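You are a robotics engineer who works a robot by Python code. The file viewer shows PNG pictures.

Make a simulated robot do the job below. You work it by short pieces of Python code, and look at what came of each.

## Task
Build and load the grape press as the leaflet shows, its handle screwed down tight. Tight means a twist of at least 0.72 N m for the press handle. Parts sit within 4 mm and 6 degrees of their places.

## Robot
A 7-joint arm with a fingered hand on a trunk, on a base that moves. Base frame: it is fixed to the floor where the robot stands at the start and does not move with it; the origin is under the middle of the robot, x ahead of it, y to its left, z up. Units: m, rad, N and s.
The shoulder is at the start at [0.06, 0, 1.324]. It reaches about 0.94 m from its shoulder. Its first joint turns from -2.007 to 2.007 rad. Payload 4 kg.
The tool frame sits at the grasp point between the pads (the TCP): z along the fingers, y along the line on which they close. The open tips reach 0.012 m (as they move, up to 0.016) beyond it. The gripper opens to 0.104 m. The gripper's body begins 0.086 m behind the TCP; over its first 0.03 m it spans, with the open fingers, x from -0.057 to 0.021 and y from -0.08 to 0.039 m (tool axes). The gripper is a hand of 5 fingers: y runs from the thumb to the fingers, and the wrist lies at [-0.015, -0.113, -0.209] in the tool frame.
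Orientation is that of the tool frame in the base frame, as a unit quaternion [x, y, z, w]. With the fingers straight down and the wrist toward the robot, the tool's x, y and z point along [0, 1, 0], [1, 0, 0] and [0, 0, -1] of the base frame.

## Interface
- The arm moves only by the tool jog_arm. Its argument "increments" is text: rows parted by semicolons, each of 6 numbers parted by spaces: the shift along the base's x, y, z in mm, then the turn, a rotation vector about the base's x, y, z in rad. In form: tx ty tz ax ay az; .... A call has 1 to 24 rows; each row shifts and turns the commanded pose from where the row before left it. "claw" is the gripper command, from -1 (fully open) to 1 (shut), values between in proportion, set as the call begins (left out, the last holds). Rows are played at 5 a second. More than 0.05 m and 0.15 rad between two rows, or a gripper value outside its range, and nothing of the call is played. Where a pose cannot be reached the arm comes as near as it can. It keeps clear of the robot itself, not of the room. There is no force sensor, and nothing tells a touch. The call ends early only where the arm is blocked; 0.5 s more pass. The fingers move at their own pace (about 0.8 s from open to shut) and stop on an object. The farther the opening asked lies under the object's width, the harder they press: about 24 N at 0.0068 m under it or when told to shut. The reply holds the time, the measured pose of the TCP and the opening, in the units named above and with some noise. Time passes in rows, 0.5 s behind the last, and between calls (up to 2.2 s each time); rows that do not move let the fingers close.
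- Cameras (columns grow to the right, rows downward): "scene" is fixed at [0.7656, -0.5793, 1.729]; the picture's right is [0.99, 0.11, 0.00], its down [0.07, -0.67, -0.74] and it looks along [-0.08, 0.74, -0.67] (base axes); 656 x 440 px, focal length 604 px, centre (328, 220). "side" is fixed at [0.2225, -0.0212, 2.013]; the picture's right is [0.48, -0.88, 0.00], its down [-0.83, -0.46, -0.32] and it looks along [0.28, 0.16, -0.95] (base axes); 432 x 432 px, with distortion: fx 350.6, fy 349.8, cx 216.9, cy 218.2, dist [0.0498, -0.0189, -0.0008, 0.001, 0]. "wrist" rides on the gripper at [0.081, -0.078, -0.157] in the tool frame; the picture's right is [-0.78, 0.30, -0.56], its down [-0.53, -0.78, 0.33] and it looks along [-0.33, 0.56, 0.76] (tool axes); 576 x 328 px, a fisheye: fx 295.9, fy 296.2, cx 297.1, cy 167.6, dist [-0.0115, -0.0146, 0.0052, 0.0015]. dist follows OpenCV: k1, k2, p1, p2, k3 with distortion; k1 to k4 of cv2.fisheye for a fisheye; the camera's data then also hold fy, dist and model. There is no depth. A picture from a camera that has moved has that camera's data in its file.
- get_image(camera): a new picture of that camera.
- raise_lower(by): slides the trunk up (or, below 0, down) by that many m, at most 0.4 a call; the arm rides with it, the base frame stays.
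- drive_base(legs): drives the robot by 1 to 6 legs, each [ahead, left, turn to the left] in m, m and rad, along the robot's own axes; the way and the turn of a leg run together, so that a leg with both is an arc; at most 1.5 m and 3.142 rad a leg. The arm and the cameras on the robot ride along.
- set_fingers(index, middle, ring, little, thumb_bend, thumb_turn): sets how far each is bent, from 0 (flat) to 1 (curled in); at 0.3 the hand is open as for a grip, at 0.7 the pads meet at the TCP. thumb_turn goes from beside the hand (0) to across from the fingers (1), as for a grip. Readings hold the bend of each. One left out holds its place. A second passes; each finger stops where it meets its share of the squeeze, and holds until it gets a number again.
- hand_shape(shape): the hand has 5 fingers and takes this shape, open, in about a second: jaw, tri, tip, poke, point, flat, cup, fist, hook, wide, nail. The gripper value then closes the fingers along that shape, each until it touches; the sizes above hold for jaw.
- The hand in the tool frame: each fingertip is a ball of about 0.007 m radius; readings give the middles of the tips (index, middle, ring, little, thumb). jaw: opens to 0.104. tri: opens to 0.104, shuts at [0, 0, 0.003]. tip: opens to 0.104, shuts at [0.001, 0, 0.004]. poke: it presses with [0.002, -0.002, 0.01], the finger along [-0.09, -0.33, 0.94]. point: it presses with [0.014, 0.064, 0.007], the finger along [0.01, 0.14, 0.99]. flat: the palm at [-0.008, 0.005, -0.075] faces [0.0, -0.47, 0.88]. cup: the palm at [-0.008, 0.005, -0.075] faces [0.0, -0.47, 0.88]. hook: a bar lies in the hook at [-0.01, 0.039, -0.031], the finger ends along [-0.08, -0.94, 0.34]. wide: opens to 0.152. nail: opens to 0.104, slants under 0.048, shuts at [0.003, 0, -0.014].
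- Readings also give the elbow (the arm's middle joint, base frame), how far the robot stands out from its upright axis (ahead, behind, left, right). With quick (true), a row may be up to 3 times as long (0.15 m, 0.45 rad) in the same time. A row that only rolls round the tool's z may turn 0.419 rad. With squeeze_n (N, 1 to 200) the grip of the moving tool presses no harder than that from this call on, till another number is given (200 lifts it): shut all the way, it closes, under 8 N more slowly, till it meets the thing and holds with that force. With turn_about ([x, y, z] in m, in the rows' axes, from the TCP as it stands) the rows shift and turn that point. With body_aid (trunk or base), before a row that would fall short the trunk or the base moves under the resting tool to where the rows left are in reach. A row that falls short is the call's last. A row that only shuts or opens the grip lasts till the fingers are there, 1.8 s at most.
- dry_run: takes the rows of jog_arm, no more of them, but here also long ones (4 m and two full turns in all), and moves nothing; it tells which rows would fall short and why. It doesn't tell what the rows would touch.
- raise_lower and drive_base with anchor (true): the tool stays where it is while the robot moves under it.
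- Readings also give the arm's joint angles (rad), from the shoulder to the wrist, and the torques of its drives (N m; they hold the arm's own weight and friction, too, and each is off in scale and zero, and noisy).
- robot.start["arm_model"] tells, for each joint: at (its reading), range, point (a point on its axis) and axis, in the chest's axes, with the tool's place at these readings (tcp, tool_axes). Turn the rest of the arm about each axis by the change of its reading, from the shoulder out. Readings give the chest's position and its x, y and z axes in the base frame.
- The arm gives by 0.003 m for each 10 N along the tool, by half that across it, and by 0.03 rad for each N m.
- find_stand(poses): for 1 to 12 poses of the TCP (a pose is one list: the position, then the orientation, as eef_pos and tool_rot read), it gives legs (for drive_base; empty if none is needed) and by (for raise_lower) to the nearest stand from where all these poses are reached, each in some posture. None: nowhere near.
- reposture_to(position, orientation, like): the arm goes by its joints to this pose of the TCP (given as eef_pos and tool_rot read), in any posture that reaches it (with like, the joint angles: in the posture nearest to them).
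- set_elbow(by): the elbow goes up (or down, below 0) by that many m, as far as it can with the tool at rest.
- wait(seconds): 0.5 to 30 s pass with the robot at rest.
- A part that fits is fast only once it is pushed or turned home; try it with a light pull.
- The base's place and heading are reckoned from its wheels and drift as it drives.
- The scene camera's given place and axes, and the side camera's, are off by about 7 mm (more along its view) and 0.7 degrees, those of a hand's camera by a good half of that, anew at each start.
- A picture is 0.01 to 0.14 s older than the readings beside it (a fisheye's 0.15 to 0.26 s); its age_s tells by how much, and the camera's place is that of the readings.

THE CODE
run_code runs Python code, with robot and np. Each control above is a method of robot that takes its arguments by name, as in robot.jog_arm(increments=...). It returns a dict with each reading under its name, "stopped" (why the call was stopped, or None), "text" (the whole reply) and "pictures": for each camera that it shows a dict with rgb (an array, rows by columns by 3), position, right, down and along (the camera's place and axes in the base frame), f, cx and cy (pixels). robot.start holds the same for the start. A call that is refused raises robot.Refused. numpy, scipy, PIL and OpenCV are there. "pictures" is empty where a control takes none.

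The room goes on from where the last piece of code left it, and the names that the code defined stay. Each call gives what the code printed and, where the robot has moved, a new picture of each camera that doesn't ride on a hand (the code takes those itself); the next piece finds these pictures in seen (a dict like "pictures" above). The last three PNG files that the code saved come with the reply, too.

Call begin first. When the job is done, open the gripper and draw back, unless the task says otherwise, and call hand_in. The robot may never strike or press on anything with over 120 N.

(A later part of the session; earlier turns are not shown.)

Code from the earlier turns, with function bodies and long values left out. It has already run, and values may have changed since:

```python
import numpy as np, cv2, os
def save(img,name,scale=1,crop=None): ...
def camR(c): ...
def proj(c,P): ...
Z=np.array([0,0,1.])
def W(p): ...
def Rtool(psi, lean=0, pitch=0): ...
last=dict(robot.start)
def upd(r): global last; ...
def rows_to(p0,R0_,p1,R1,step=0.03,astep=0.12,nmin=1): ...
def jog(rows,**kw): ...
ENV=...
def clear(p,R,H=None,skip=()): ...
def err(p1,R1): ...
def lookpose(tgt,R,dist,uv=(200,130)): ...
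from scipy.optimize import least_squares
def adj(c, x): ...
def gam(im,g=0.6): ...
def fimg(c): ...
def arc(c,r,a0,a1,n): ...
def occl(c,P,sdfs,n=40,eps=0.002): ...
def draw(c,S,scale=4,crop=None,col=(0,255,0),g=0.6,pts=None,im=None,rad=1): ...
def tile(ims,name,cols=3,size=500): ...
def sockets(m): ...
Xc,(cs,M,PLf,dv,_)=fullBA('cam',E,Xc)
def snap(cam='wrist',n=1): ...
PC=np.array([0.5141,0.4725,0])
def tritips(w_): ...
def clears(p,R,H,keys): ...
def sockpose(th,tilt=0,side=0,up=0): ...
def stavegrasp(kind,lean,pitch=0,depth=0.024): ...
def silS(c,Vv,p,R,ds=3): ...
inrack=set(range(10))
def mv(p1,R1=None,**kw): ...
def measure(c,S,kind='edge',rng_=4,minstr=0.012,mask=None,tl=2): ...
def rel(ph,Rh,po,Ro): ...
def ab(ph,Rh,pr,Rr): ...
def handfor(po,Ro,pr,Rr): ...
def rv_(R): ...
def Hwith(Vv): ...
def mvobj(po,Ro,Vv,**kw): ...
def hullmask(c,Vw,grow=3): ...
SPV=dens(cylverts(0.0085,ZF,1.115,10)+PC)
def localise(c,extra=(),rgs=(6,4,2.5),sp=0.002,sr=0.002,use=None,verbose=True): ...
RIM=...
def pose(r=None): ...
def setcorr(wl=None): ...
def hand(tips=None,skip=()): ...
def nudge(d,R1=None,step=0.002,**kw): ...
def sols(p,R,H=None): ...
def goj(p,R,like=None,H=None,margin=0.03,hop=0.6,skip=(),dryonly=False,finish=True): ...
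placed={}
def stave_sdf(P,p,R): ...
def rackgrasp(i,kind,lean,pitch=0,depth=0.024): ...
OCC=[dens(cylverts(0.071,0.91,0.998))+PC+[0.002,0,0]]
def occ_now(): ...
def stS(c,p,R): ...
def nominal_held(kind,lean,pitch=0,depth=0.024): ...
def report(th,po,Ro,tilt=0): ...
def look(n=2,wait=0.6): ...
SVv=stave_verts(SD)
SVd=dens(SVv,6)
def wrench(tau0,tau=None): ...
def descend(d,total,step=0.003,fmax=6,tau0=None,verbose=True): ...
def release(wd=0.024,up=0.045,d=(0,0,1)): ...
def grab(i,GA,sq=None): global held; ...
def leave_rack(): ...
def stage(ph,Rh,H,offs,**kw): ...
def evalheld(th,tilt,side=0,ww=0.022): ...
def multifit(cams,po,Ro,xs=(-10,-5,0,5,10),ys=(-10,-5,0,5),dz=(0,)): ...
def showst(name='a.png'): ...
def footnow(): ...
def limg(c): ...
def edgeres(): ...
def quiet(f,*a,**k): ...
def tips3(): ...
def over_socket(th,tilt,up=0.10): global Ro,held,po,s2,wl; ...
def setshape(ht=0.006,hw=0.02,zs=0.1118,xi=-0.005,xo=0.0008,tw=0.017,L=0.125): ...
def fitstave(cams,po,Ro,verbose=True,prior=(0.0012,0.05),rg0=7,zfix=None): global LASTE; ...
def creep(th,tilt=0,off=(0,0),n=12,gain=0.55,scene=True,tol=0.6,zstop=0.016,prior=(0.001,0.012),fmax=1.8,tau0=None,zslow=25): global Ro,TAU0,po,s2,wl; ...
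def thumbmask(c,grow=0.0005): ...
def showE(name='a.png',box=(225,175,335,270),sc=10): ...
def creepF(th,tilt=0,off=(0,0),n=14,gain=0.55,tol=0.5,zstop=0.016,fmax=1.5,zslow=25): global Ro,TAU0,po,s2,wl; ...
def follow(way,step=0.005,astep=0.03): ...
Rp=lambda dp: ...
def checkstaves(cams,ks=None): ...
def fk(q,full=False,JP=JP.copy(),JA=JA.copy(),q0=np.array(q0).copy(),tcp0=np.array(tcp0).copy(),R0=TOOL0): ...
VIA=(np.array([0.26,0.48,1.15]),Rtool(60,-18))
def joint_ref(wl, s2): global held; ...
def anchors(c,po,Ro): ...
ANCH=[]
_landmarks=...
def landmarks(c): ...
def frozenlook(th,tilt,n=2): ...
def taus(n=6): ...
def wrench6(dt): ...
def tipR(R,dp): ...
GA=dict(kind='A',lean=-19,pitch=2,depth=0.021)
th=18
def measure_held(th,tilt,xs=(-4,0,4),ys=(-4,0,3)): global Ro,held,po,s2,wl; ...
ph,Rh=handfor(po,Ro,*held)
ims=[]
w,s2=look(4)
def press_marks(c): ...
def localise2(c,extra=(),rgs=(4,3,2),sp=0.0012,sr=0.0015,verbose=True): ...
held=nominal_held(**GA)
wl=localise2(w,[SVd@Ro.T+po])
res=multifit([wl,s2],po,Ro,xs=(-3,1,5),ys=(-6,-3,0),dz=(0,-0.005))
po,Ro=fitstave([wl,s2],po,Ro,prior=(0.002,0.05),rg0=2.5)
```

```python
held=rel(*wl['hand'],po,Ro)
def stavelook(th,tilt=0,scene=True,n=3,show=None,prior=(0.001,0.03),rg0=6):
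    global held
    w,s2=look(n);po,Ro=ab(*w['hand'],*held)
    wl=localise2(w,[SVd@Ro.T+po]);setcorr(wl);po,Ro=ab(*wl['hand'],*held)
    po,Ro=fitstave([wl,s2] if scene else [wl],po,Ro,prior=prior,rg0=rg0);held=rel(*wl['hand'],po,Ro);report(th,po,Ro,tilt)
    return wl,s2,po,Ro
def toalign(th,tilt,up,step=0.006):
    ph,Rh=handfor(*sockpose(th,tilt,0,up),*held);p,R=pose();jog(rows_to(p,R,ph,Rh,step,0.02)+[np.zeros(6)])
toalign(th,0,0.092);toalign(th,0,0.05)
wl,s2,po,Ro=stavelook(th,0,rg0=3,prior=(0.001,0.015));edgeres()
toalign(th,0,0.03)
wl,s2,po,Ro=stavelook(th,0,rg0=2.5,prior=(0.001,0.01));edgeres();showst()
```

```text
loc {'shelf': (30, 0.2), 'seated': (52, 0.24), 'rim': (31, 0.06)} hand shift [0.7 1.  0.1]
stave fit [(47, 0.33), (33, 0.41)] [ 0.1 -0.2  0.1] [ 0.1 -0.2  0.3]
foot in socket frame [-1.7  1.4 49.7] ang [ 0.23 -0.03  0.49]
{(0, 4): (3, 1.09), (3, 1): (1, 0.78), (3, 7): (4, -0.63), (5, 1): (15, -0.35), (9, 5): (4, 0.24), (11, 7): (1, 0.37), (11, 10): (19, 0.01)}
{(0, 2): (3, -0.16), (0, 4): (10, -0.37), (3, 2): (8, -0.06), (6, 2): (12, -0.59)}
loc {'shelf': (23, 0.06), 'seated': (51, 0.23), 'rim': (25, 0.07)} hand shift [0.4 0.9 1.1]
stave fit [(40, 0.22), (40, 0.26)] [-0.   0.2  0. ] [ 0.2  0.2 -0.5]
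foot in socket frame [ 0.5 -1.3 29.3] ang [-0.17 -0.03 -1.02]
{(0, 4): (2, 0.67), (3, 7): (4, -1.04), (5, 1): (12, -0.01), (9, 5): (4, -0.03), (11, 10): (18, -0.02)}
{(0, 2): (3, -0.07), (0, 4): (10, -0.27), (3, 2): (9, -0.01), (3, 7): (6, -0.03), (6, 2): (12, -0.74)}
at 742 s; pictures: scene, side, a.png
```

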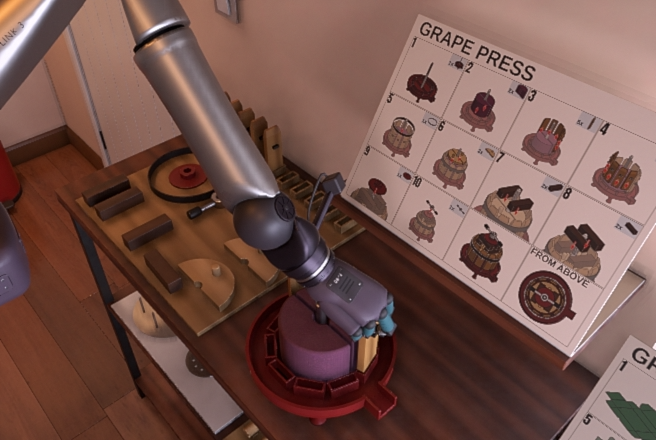

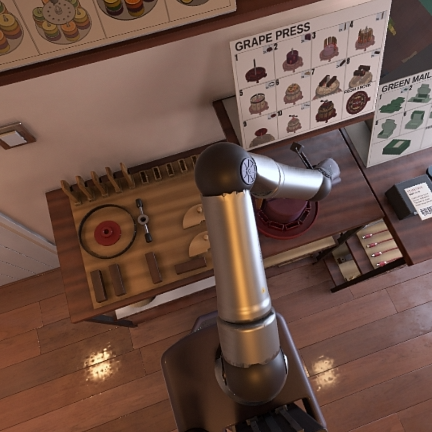

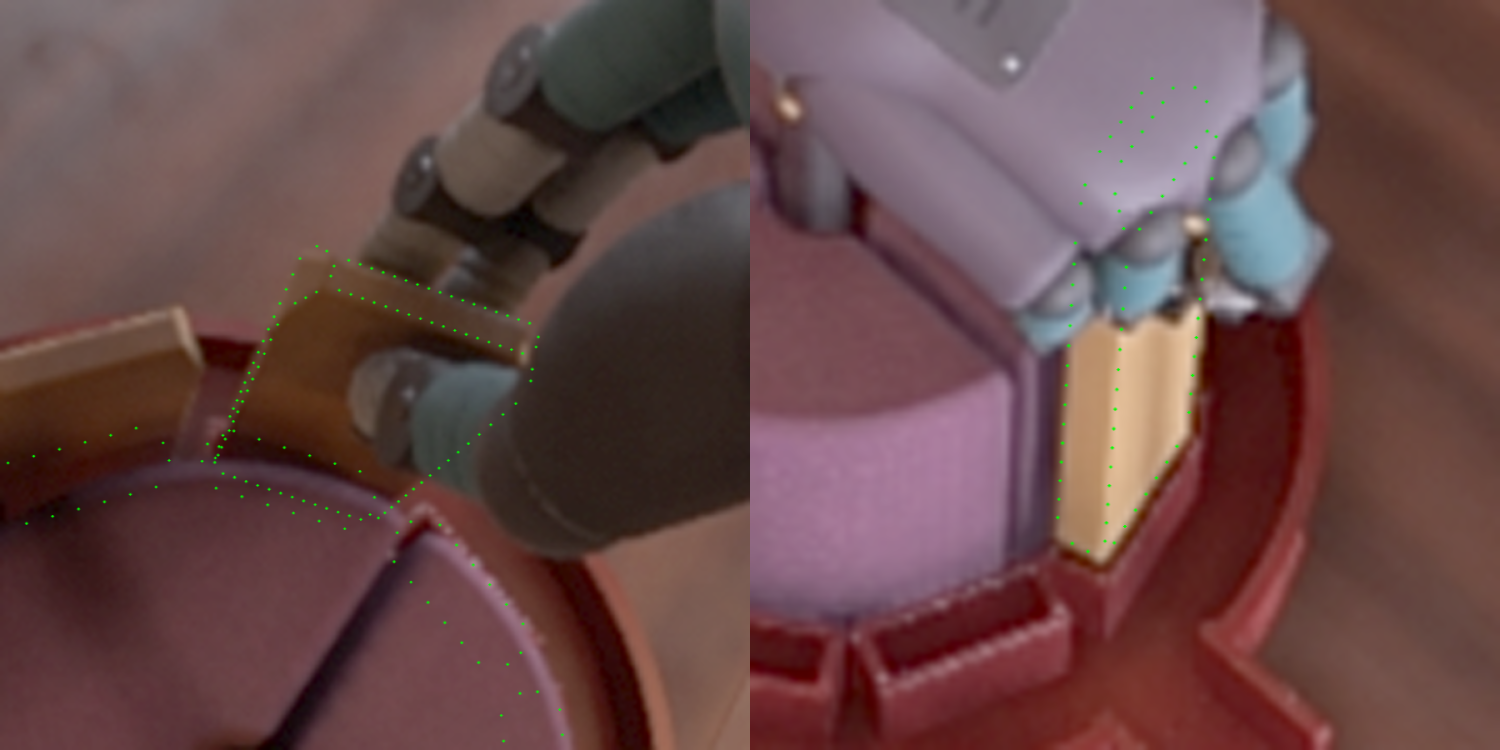

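```python
r_=creep(th,0,prior=(0.0006,0.005),n=16,tol=0.5,fmax=1.5,zslow=25.5);print(r_);showst()
```

```text
0 foot [ 0.5 -1.3 29.3] ang [-0.2 -0.  -1. ] F [0. 0. 0.]
1 foot [-0.2  0.1 27.7] ang [-0.1 -0.1 -1.1] F [ 0.1  0.1 -0.1]
2 foot [ 0.3  1.  25.5] ang [ 0.4 -0.5  1.8] F [ 0.4  0.2 -0.7]
3 foot [ 0.7  1.9 25.9] ang [ 1.1 -0.6  2. ] F [0.6 0.1 0.6]
4 foot [ 0.2  2.5 25.6] ang [ 1.5 -0.9  1.3] F [ 0.6 -0.1  1.8]
False
at 747 s; pictures: scene, side, a.png
```

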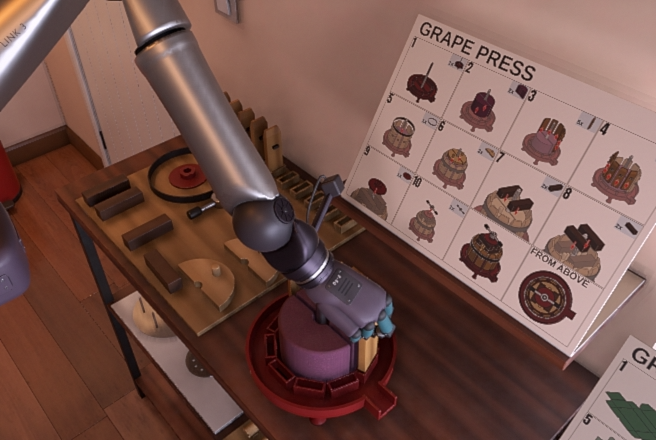

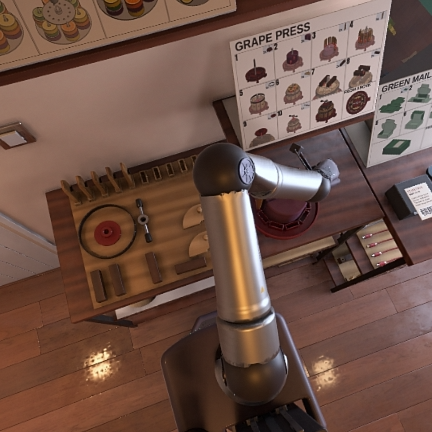

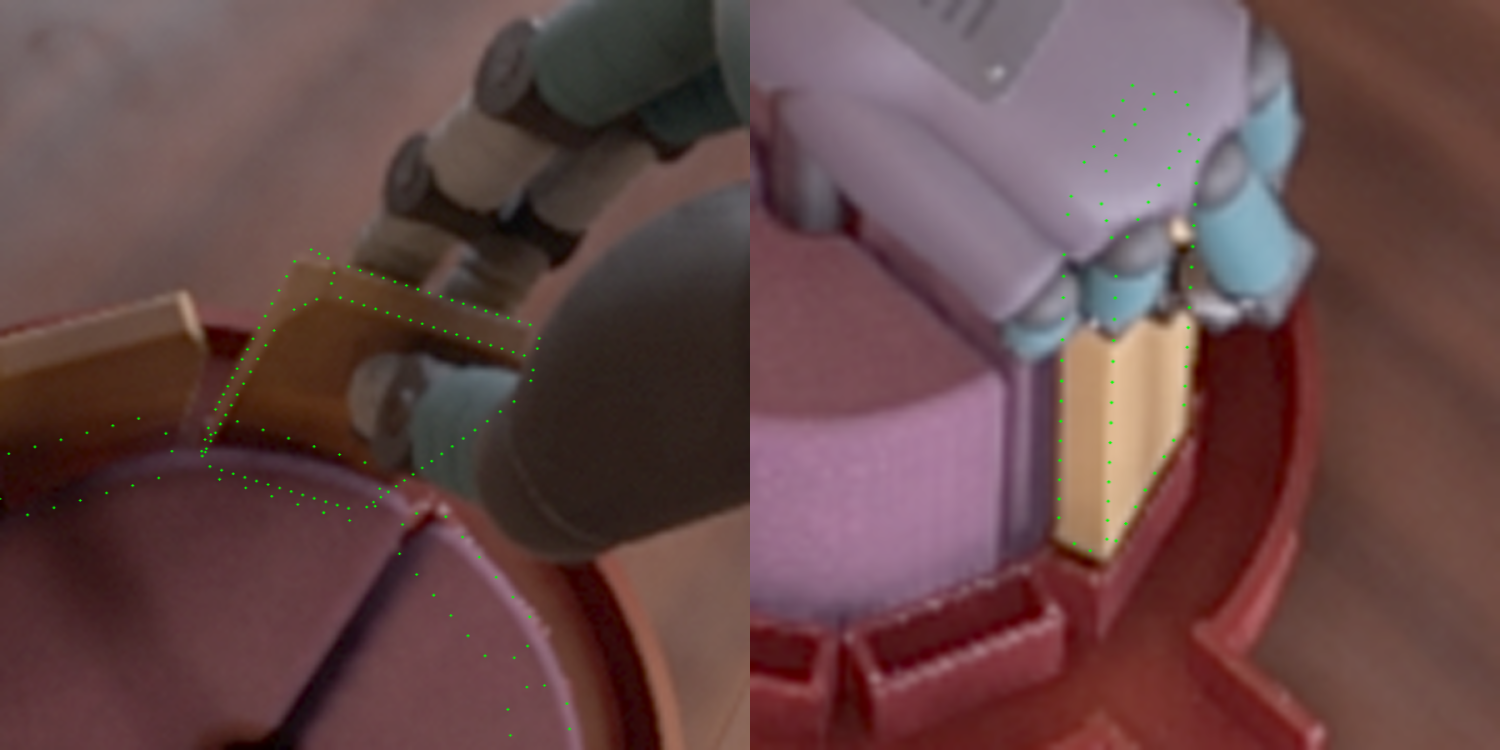

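```python
Rs=sockpose(th)[1]
nudge(Rs[:,1]*0.001)
d,F=descend([0,0,-1],0.008,0.002,4.5,tau0=TAU0)
wl,s2,po,Ro=stavelook(th,0,rg0=2.5,prior=(0.001,0.015));edgeres();showst()
```

```text
[(np.float64(0.4), [1.1, -0.7, 4.8])]
loc {'shelf': (23, 0.14), 'seated': (52, 0.22), 'rim': (24, 0.06)} hand shift [0.6 0.5 0.9]
stave fit [(45, 0.2), (36, 0.29)] [ 0.1 -0.   0.5] [-0.2  0.6 -1. ]
foot in socket frame [ 0.1  2.7 25.6] ang [ 1.45 -0.39  0.37]
{(3, 7): (10, -0.01), (5, 1): (12, 0.02), (9, 5): (4, -0.1), (11, 10): (19, -0.1)}
{(0, 2): (3, -0.03), (0, 4): (9, -0.29), (3, 2): (9, 0.1), (3, 7): (4, -0.02), (6, 2): (11, -0.79)}
at 749 s; pictures: scene, side, a.png
```

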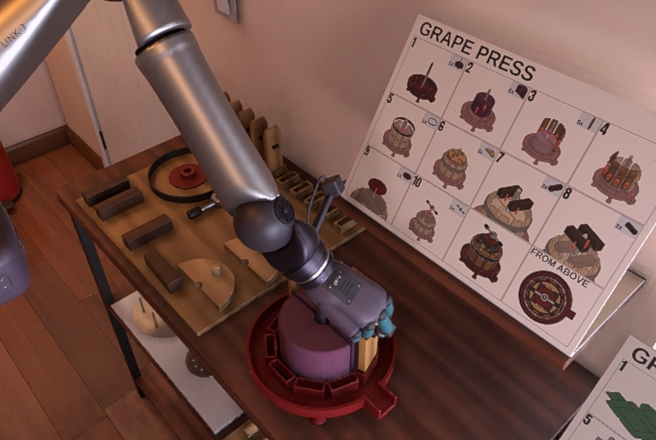

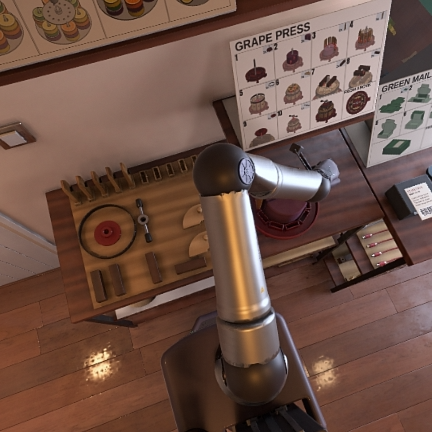

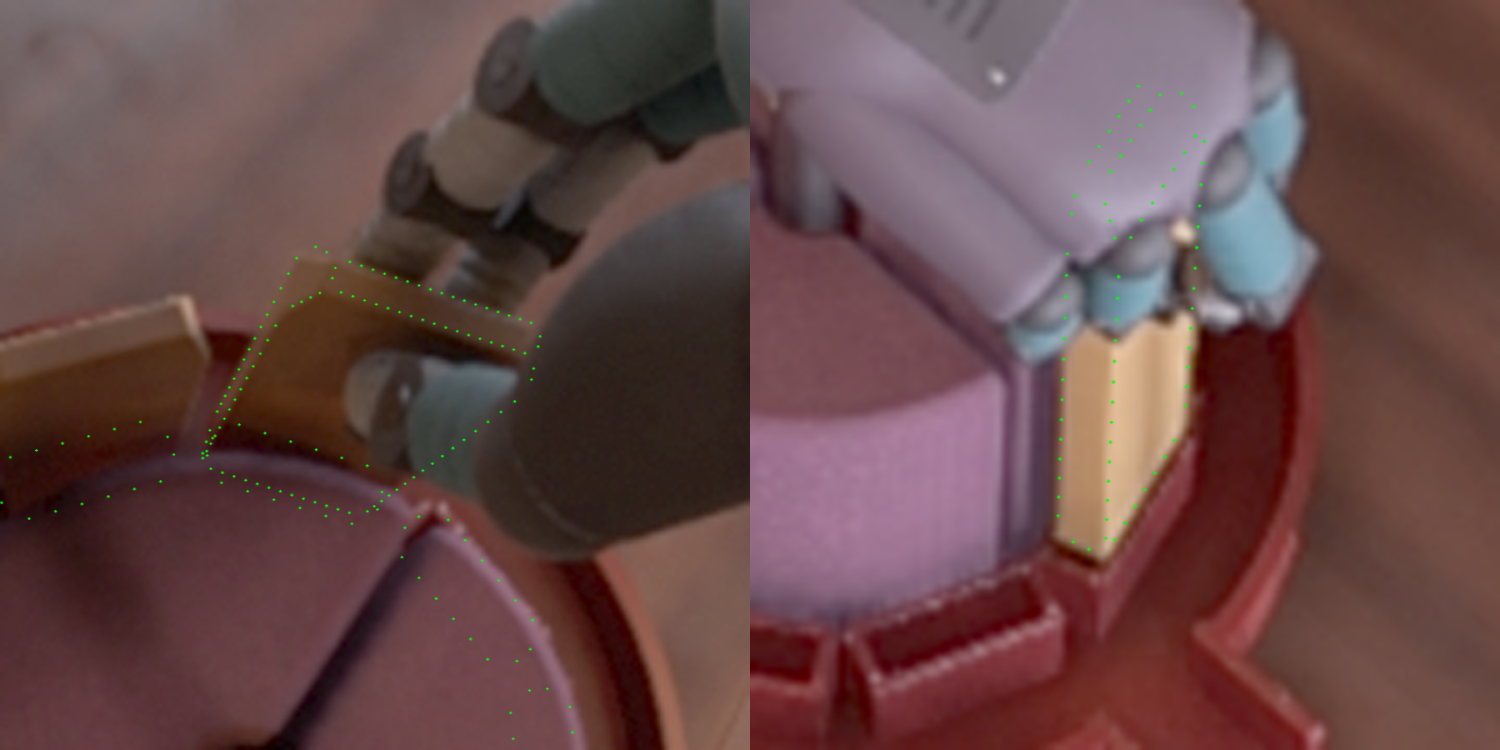

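```python
nudge([0,0,0.009],step=0.003)
wl,s2,po,Ro=stavelook(th,0,rg0=2.5,prior=(0.001,0.015),n=6);edgeres()
c=proj(s2,(po)[None])[0].astype(int);cr=(c[0]-22,c[1]-22,c[0]+22,c[1]+22)
tile([draw(s2,np.zeros((1,6)),16,cr,g=0.55),draw(s2,np.vstack([sockets(M['sock']),stS(s2,po,Ro)]),16,cr,g=0.55)],'a.png',2,700)
```

```text
loc {'shelf': (24, 0.12), 'seated': (51, 0.29), 'rim': (30, 0.11)} hand shift [ 0.4 -0.2 -0.5]
stave fit [(51, 0.4), (39, 0.31)] [ 0.1 -0.4 -0.7] [-0.1 -0.9 -0.3]
foot in socket frame [ 1.2  2.2 31.5] ang [ 1.26 -1.25  0.01]
{(0, 4): (1, 0.71), (3, 7): (12, -0.23), (5, 1): (13, -0.09), (9, 5): (4, -0.15), (11, 7): (1, 1.24), (11, 10): (20, -0.06)}
{(0, 2): (3, -0.1), (0, 4): (10, -0.6), (3, 2): (9, 0.12), (3, 7): (5, 0.1), (6, 2): (12, -0.4)}
at 751 s; pictures: scene, side, a.png
```

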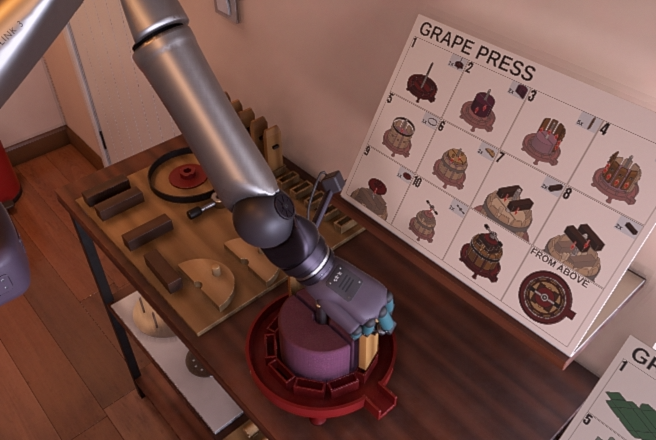

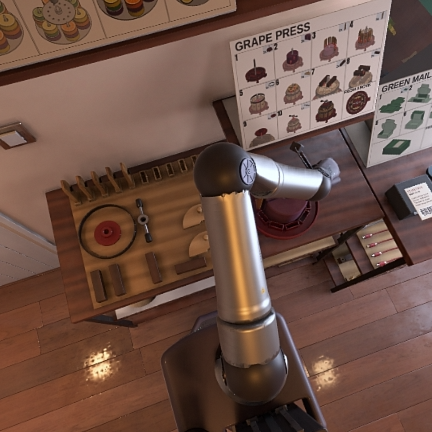

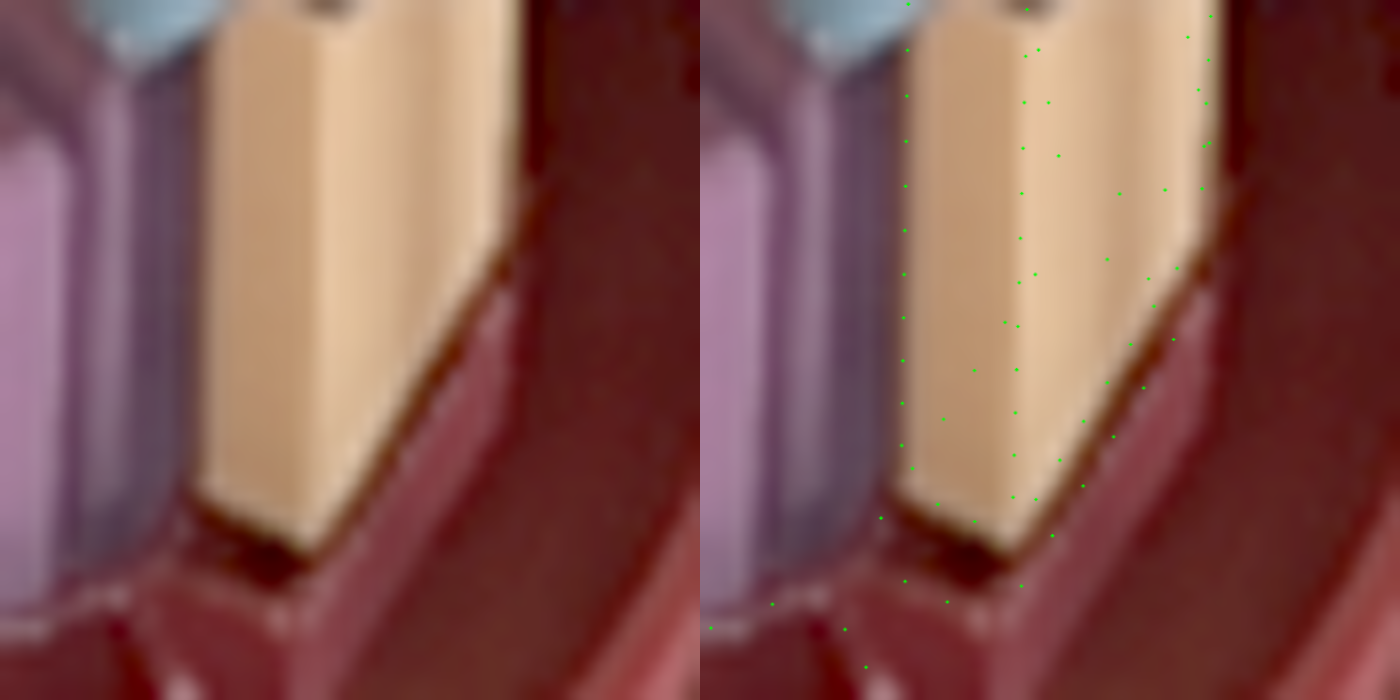

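```python
def hover_center(th,tilt=0,off=(0,0),zt=28.0,n=8,tol=0.5,gain=0.55,prior=(0.0006,0.005),scene=True):
    global wl,s2,po,Ro
    ps,R_=sockpose(th)
    for k in range(n):
        e=R_.T@(po-ps)*1000;e[:2]-=off;a=rv_(sockpose(th,tilt)[1].T@Ro);print(k,'foot',e.round(1),'ang',a.round(1))
        if np.abs(e[:2]).max()<tol and e[2]<zt+1.3 and abs(a[2])<1.3: return True
        if np.abs(a).max()>1.3:
            ph,Rh=handfor(*sockpose(th,tilt,0,max(zt+1.5,e[2]-1)*0.001),*held);ph=ph+R_@np.r_[off,0]*0.001;p,R=pose();jog(rows_to(p,R,ph,Rh,0.003,0.02)+[np.zeros(6)])
        else:
            dz=-min(2.0,max(0,(e[2]-zt)*0.5))*0.001
            jog([np.r_[W(R_@np.r_[-gain*e[:2]*0.001,dz])*1000,0,0,0],np.zeros(6)])
        wl,s2,po,Ro=quiet(stavelook,th,tilt,scene=scene,rg0=2.2,prior=prior)
    return False
def pushin(th,total=0.012,fmax=3.5):
    global TAU0
    TAU0=np.array(last['joint torques']);log=[]
    for i in range(int(total/0.002)):
        jog([np.r_[0,0,-2,0,0,0]]);F=wrench(TAU0);f=footnow()*1000;log.append((f.round(1).tolist(),float(F[2].round(1))))
        if F[2]>fmax: break
    print(log);return F[2]<=fmax
print(hover_center(th,0,off=(0,-0.3)));print(pushin(th))
wl,s2,po,Ro=stavelook(th,0,rg0=2.5,prior=(0.001,0.015));showst()
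```

```text
0 foot [ 1.2  2.5 31.5] ang [ 1.3 -1.2  0. ]
1 foot [ 0.8  1.4 29.3] ang [ 1.2 -1.2 -0.3]
2 foot [ 0.5  0.5 29.1] ang [ 1.3 -1.2  0.1]
3 foot [-0.1 -0.3 28.4] ang [ 1.3 -1.2 -0.5]
True
[([1.8, -0.1, 26.3], 1.1), ([1.2, -0.3, 24.7], 0.0), ([0.7, -0.1, 22.7], 0.1), ([1.0, 0.5, 21.1], 0.4), ([1.9, 0.1, 19.2], 1.0), ([1.8, 0.8, 15.9], -1.3)]
True
loc {'shelf': (28, 0.35), 'seated': (53, 0.26), 'rim': (20, 0.12)} hand shift [0.  0.1 0.8]
stave fit [(35, 0.2), (22, 0.52)] [0.6 0.1 0.5] [-0.4  0.5 -0.7]
foot in socket frame [-0.3  0.1 16.7] ang [ 0.92 -0.8  -1.24]
at 759 s; pictures: scene, side, a.png
```

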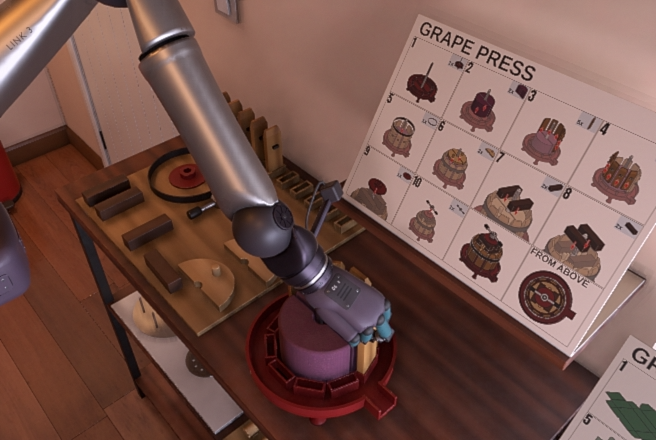

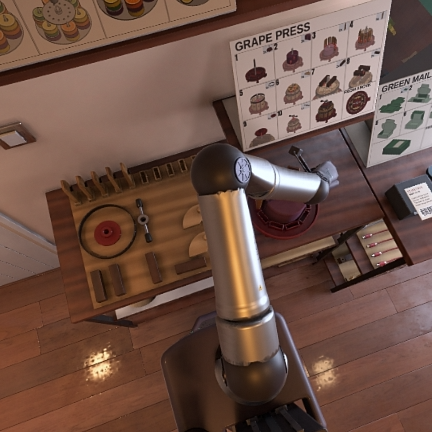

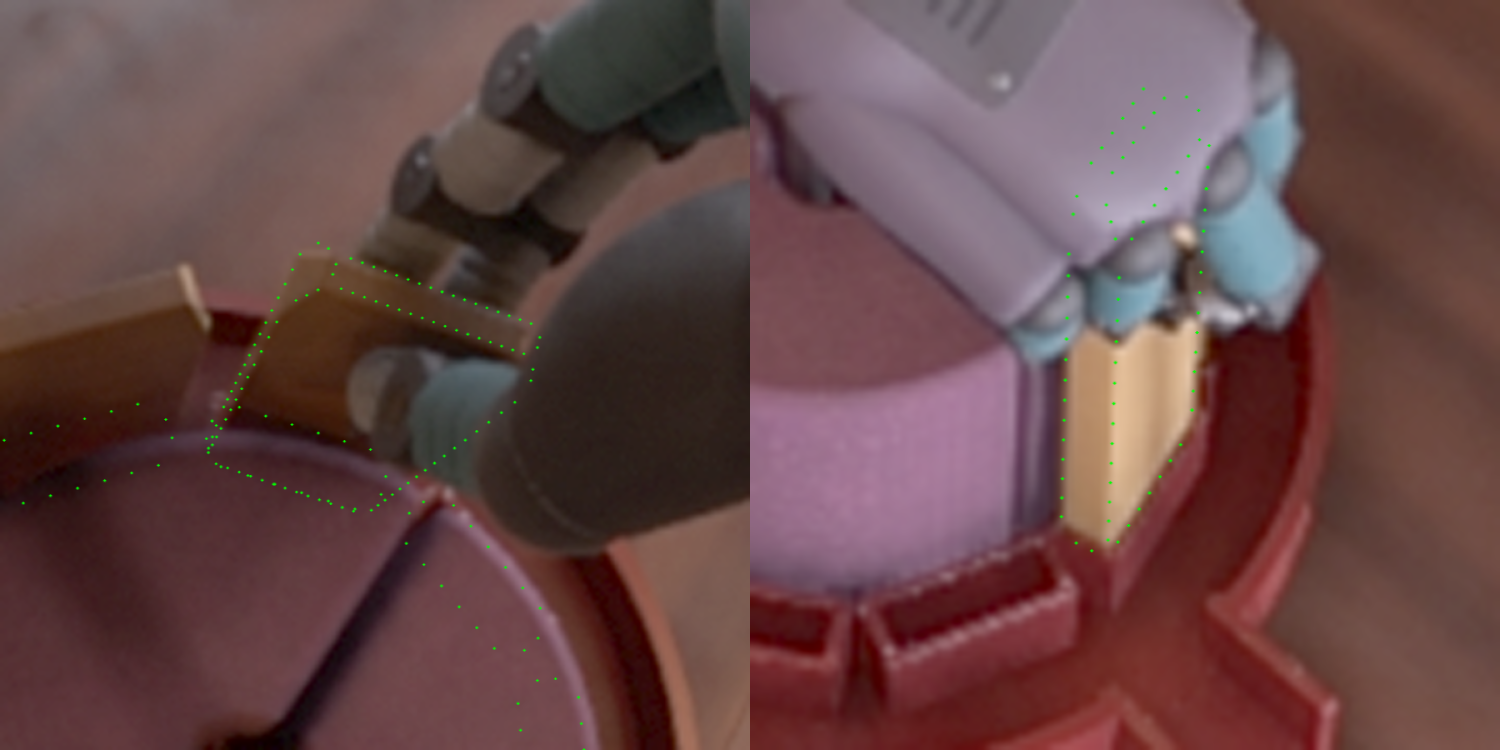

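```python
def seat(th,fmax=4):
    d,F=descend([0,0,-1],footnow()[2]+0.002,0.0025,fmax,tau0=TAU0);f=footnow()*1000;print('floor at',f.round(1),clears(*pose(),hand(),['spindle','staves','cakeA']));return f[2]
z=seat(th)
if z<6.5:
    release(0.026,0.05);placed[th]=sockpose(th)
    w,s2=look(3);wl=localise2(w);o=checkstaves([wl,s2])
```

```text
[(np.float64(2.5), [-0.3, 0.4, 0.1]), (np.float64(4.8), [-0.1, 0.2, -0.6]), (np.float64(6.5), [-0.7, 0.2, 0.1]), (np.float64(9.3), [1.3, 1.6, -2.4]), (np.float64(10.5), [-0.5, 0.4, -0.6]), (np.float64(11.2), [-0.3, 0.4, 3.0]), (np.float64(11.7), [0.1, 1.7, 5.6])]
floor at [-0.2  0.4  5.1] {'spindle': 19.9, 'staves': 22.6, 'cakeA': 14.5}
loc {'shelf': (30, 0.2), 'seated': (60, 0.23), 'rim': (31, 0.09)} hand shift [-0.   1.   0.9]
162 dz 0.0 side,out [ 0.3 -0.1] n 10 0.26
54 dz -1.1 side,out [0.1 0.3] n 51 0.24
126 dz -0.7 side,out [-0.3 -0.1] n 24 0.13
90 dz -3.8 side,out [-0.   0.3] n 47 0.17
18 dz -0.5 side,out [0.4 0.2] n 51 0.12
at 768 s; pictures: scene, side
```

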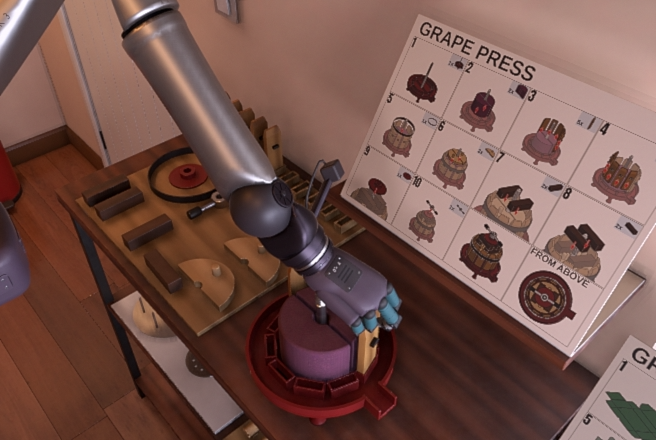

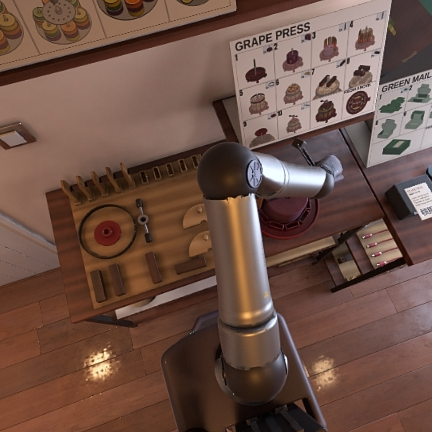

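```python
SVv[:4,2]=0.0035
setcorr();p,R=pose()
mv(p+[0.0,-0.03,0.12],margin=0.006)
Rv=Rtool(95,0,15);pv=lookpose(PC+Z*0.99+[0,0.03,0],Rv,0.27,(200,170));print(pv,clear(pv,Rv,hand()))
stage(pv,Rv,hand(),[(0,0,0),(0,-0.03,0.03),(0,-0.05,0.06)])
w,s2=look(4);wl=localise2(w);o=checkstaves([wl,s2])
tile([draw(wl,np.vstack([stS(wl,*x) for x in o]),3.5,(70,40,330,300)),draw(s2,np.vstack([stS(s2,*x) for x in o]),6,(260,240,420,400))],'a.png',2,800)
```

```text
[0.5807 0.4521 1.0634] (np.float64(0.020814706705967717), 'staves')
stage (0, 0, 0)
goj [ 0.62  1.   -0.59  1.73 -1.31 -1.18  0.73] dev 0.01 clear 0.021 staves err [0.7 1.1 2.8]
loc {'sock': (78, 0.16), 'plate': (20, 0.11), 'seated': (90, 0.61), 'shelf': (16, 0.32), 'rim': (32, 0.29)} hand shift [ 0.  -0.3  1.1]
162 dz -6.8 side,out [0.6 0.7] n 71 0.31
54 dz 1.4 side,out [-0.3 -0.1] n 59 0.2
126 dz -3.5 side,out [0.1 0.5] n 49 0.24
90 dz -0.2 side,out [-0.3  0.6] n 46 0.4
18 dz 1.6 side,out [-0.1  0. ] n 62 0.09
at 777 s; pictures: scene, side, a.png
```

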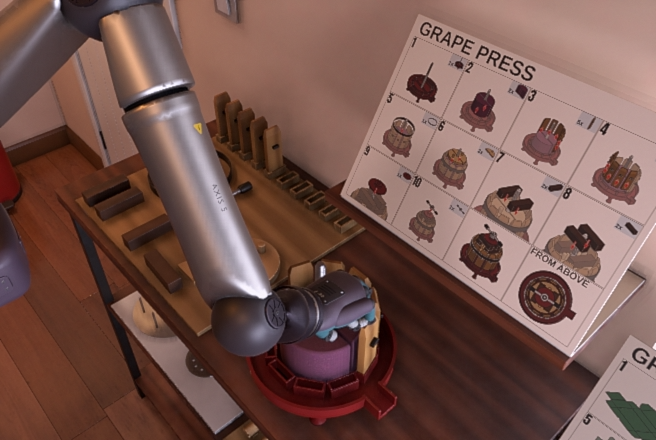

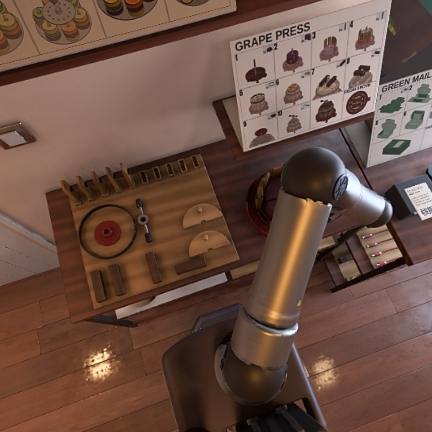

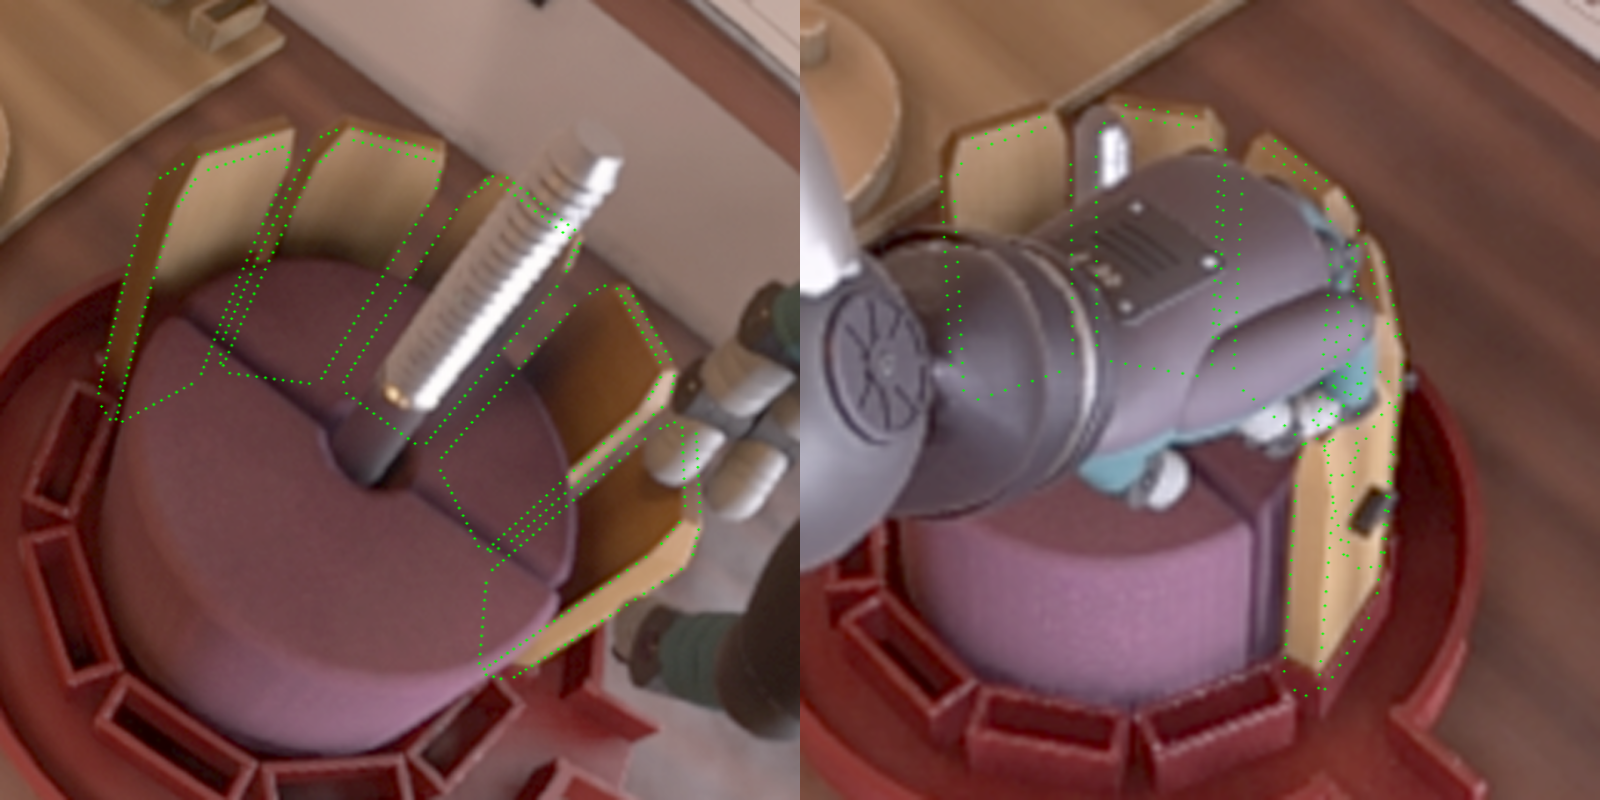

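```python
o=[sockpose(k,0,0,0.001) for k in placed]
save(draw(wl,np.vstack([stS(wl,*x) for x in o]),6,(90,60,320,280)),'a.png')
```

```text
at 777 s; pictures: a.png
```

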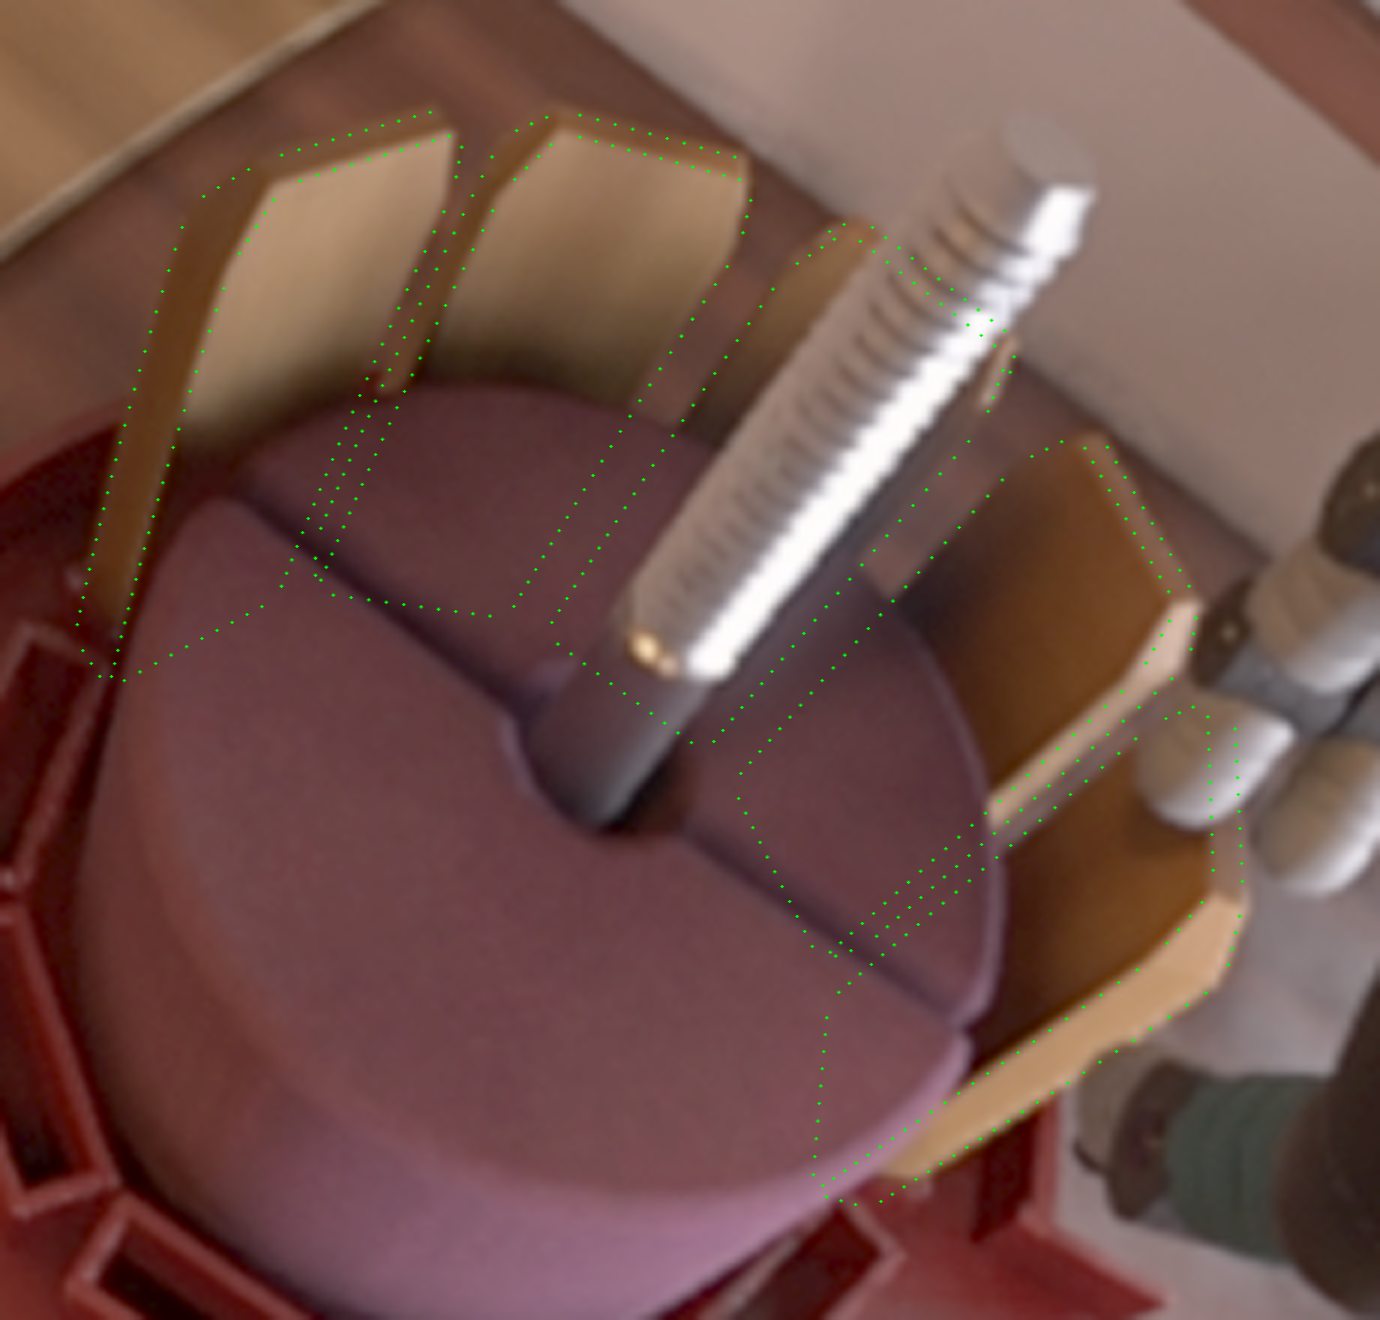

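```python
setshape(ht=0.006,hw=0.0201,tw=0.016,xi=-0.006,xo=-0.001,L=0.1265,zs=0.113);SVv[:4,2]=0.0035
for k in placed: placed[k]=sockpose(k)
GB=dict(kind='B',lean=14,pitch=1,depth=0.022)
for i in range(5):
    pg,Rg=rackgrasp(i,**GB);inr=set(inrack);inrack.difference_update(range(i))
    print(i,clears(pg,Rg,hand(tritips(0.026)),['wall','rack','switch','shelf']),clears(pg+Z*0.08,Rg,hand(),['wall','switch']),[(round(c_,2),q.round(2).tolist()) for c_,q in sols(pg,Rg)[:2]])
    inrack.update(inr)
g,G=stavegrasp(**GB)
for t_ in (198,234,270,306,342):
    p3,R3=sockpose(t_);print(t_,clears(p3+R3@g,R3@G,hand(tritips(0.026)),['spindle','staves','cakeA','shelf']),[(round(c_,2),q.round(2).tolist()) for c_,q in sols(p3+R3@g,R3@G)[:2]])
```

```text
0 {'wall': 30.4, 'rack': 3.7, 'switch': 12.5, 'shelf': 369.6} {'wall': 30.4, 'switch': 0.4} [(np.float64(0.91), [-0.49, 1.6, -0.6, 0.43, -1.74, -0.95, 1.34]), (np.float64(0.94), [-0.55, 1.66, -1.0, 0.43, -1.34, -1.04, 1.34])]
1 {'wall': 31.2, 'rack': 3.0, 'switch': 14.8, 'shelf': 322.0} {'wall': 31.2, 'switch': 1.2} [(np.float64(0.68), [-0.47, 1.53, -0.6, 0.61, -1.67, -0.98, 1.17]), (np.float64(0.76), [-0.37, 1.48, -0.25, 0.61, -2.03, -0.88, 1.21])]
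2 {'wall': 30.9, 'rack': 3.2, 'switch': 26.5, 'shelf': 276.0} {'wall': 30.9, 'switch': 13.1} [(np.float64(0.59), [-0.43, 1.49, -0.6, 0.71, -1.64, -1.02, 1.05]), (np.float64(0.65), [-0.31, 1.43, -0.25, 0.71, -2.0, -0.9, 1.09])]
3 {'wall': 30.2, 'rack': 3.5, 'switch': 63.2, 'shelf': 230.4} {'wall': 30.2, 'switch': 47.7} [(np.float64(0.54), [-0.37, 1.46, -0.6, 0.78, -1.63, -1.06, 0.96]), (np.float64(0.59), [-0.25, 1.41, -0.25, 0.78, -1.98, -0.93, 1.0])]
4 {'wall': 30.1, 'rack': 6.4, 'switch': 108.1, 'shelf': 185.3} {'wall': 30.1, 'switch': 88.0} [(np.float64(0.52), [-0.31, 1.45, -0.6, 0.82, -1.63, -1.11, 0.89]), (np.float64(0.56), [-0.18, 1.39, -0.25, 0.82, -1.98, -0.97, 0.92])]
198 {'spindle': 20.7, 'staves': 16.9, 'cakeA': 10.0, 'shelf': 87.9} [(np.float64(0.18), [-0.55, 1.25, -1.0, 1.94, 0.76, 0.32, 0.49]), (np.float64(0.28), [-0.25, 0.97, -0.6, 1.94, -0.74, 0.32, 1.78])]
234 {'spindle': 20.7, 'staves': 41.9, 'cakeA': 10.0, 'shelf': 138.1} [(np.float64(0.08), [-0.04, 0.91, -0.6, 2.21, -0.07, -0.46, 0.39]), (np.float64(0.13), [0.29, 0.8, -0.25, 2.21, 0.32, -0.49, -0.2])]
270 {'spindle': 20.7, 'staves': 68.9, 'cakeA': 10.0, 'shelf': 152.4} [(np.float64(0.12), [0.37, 0.92, -0.6, 2.12, -0.92, -0.86, 0.3]), (np.float64(0.13), [0.68, 0.81, -0.25, 2.12, -0.89, -0.65, 0.06])]
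306 {'spindle': 20.7, 'staves': 48.9, 'cakeA': 10.0, 'shelf': 145.6} [(np.float64(0.26), [0.6, 1.03, -0.6, 1.74, -1.56, -1.14, 0.27]), (np.float64(0.3), [0.34, 1.28, -1.0, 1.74, -1.28, -1.48, 0.32])]
342 {'spindle': 20.7, 'staves': 15.6, 'cakeA': 10.0, 'shelf': 105.2} [(np.float64(0.44), [0.66, 1.22, -0.6, 1.24, -1.93, -1.46, 0.2]), (np.float64(0.52), [0.85, 1.14, -0.25, 1.24, -2.22, -1.29, 0.3])]
at 777 s; pictures: none, as the robot has not moved
```

```python
GB=dict(kind='B',lean=23,pitch=1,depth=0.022)
pg,Rg=rackgrasp(0,**GB)
for dz in (0,0.045,0.09): print(clears(pg+Z*dz,Rg,hand(tritips(0.026)),['wall','rack','switch']))
print(ENV['switch'](np.array([[-0.15,0.78,1.2],[-0.15,0.78,1.1],[-0.05,0.78,1.2]])))
p,R=pose();mv(p+[-0.02,-0.04,0.11],margin=0.008)
goj([0.25,0.50,1.15],Rtool(110,10))
def hover_rackB(i,GB):
    global wl,s2
    pg,Rg=rackgrasp(i,**GB)
    stage(pg+[0.02,-0.06,0.09],Rg,hand(),[(0,0,0),(0.02,-0.04,0.01),(0.04,-0.08,0.02),(0.06,-0.12,0.03)])
    mv(pg+[0,-0.01,0.06],Rg)
    mv(pg+[0,0,0.047],Rg)
    w,s2=look();wl=localise(w,occ_now());setcorr(wl)
    print(err(pg+[0,0,0.047],Rg),last['gripper_width'],np.round(last['joint angles'],2),clears(pg,Rg,hand(),['wall','rack','switch']))
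    save(draw(wl,np.vstack([l[0] for l in landmarks(wl)]),2.5,(0,0,576,328)),'a.png')
hover_rackB(0,GB)
```

```text
{'wall': 40.9, 'rack': 3.1, 'switch': 29.0}
{'wall': 40.9, 'rack': 17.7, 'switch': 13.2}
{'wall': 40.9, 'rack': 59.8, 'switch': 10.9}
[-0.01  0.    0.03]
goj [-0.33  0.4  -0.55  2.19 -1.37 -0.35  0.96] dev 0.05 clear 0.042 spindle err [ 1.2  0.7 -0.4]
stage (0, 0, 0)
goj [-0.71  1.15 -0.59  1.2  -1.52 -0.83  0.83] dev 0.01 clear 0.059 switch err [ 1.3 -0.4 -0.4]
loc {'stave': 64} med 0.27 hand shift [0.1 1.  0.3] [ 0.02 -0.04  0.02]
(array([ 0.8783, -1.3025, -0.006 ]), array([-0.2694, -0.2647,  0.257 ])) 0.0258 [-0.61  1.39 -0.6   0.81 -1.57 -0.83  1.01] {'wall': 41.3, 'rack': 2.3, 'switch': 29.0}
at 788 s; pictures: scene, side, a.png
```

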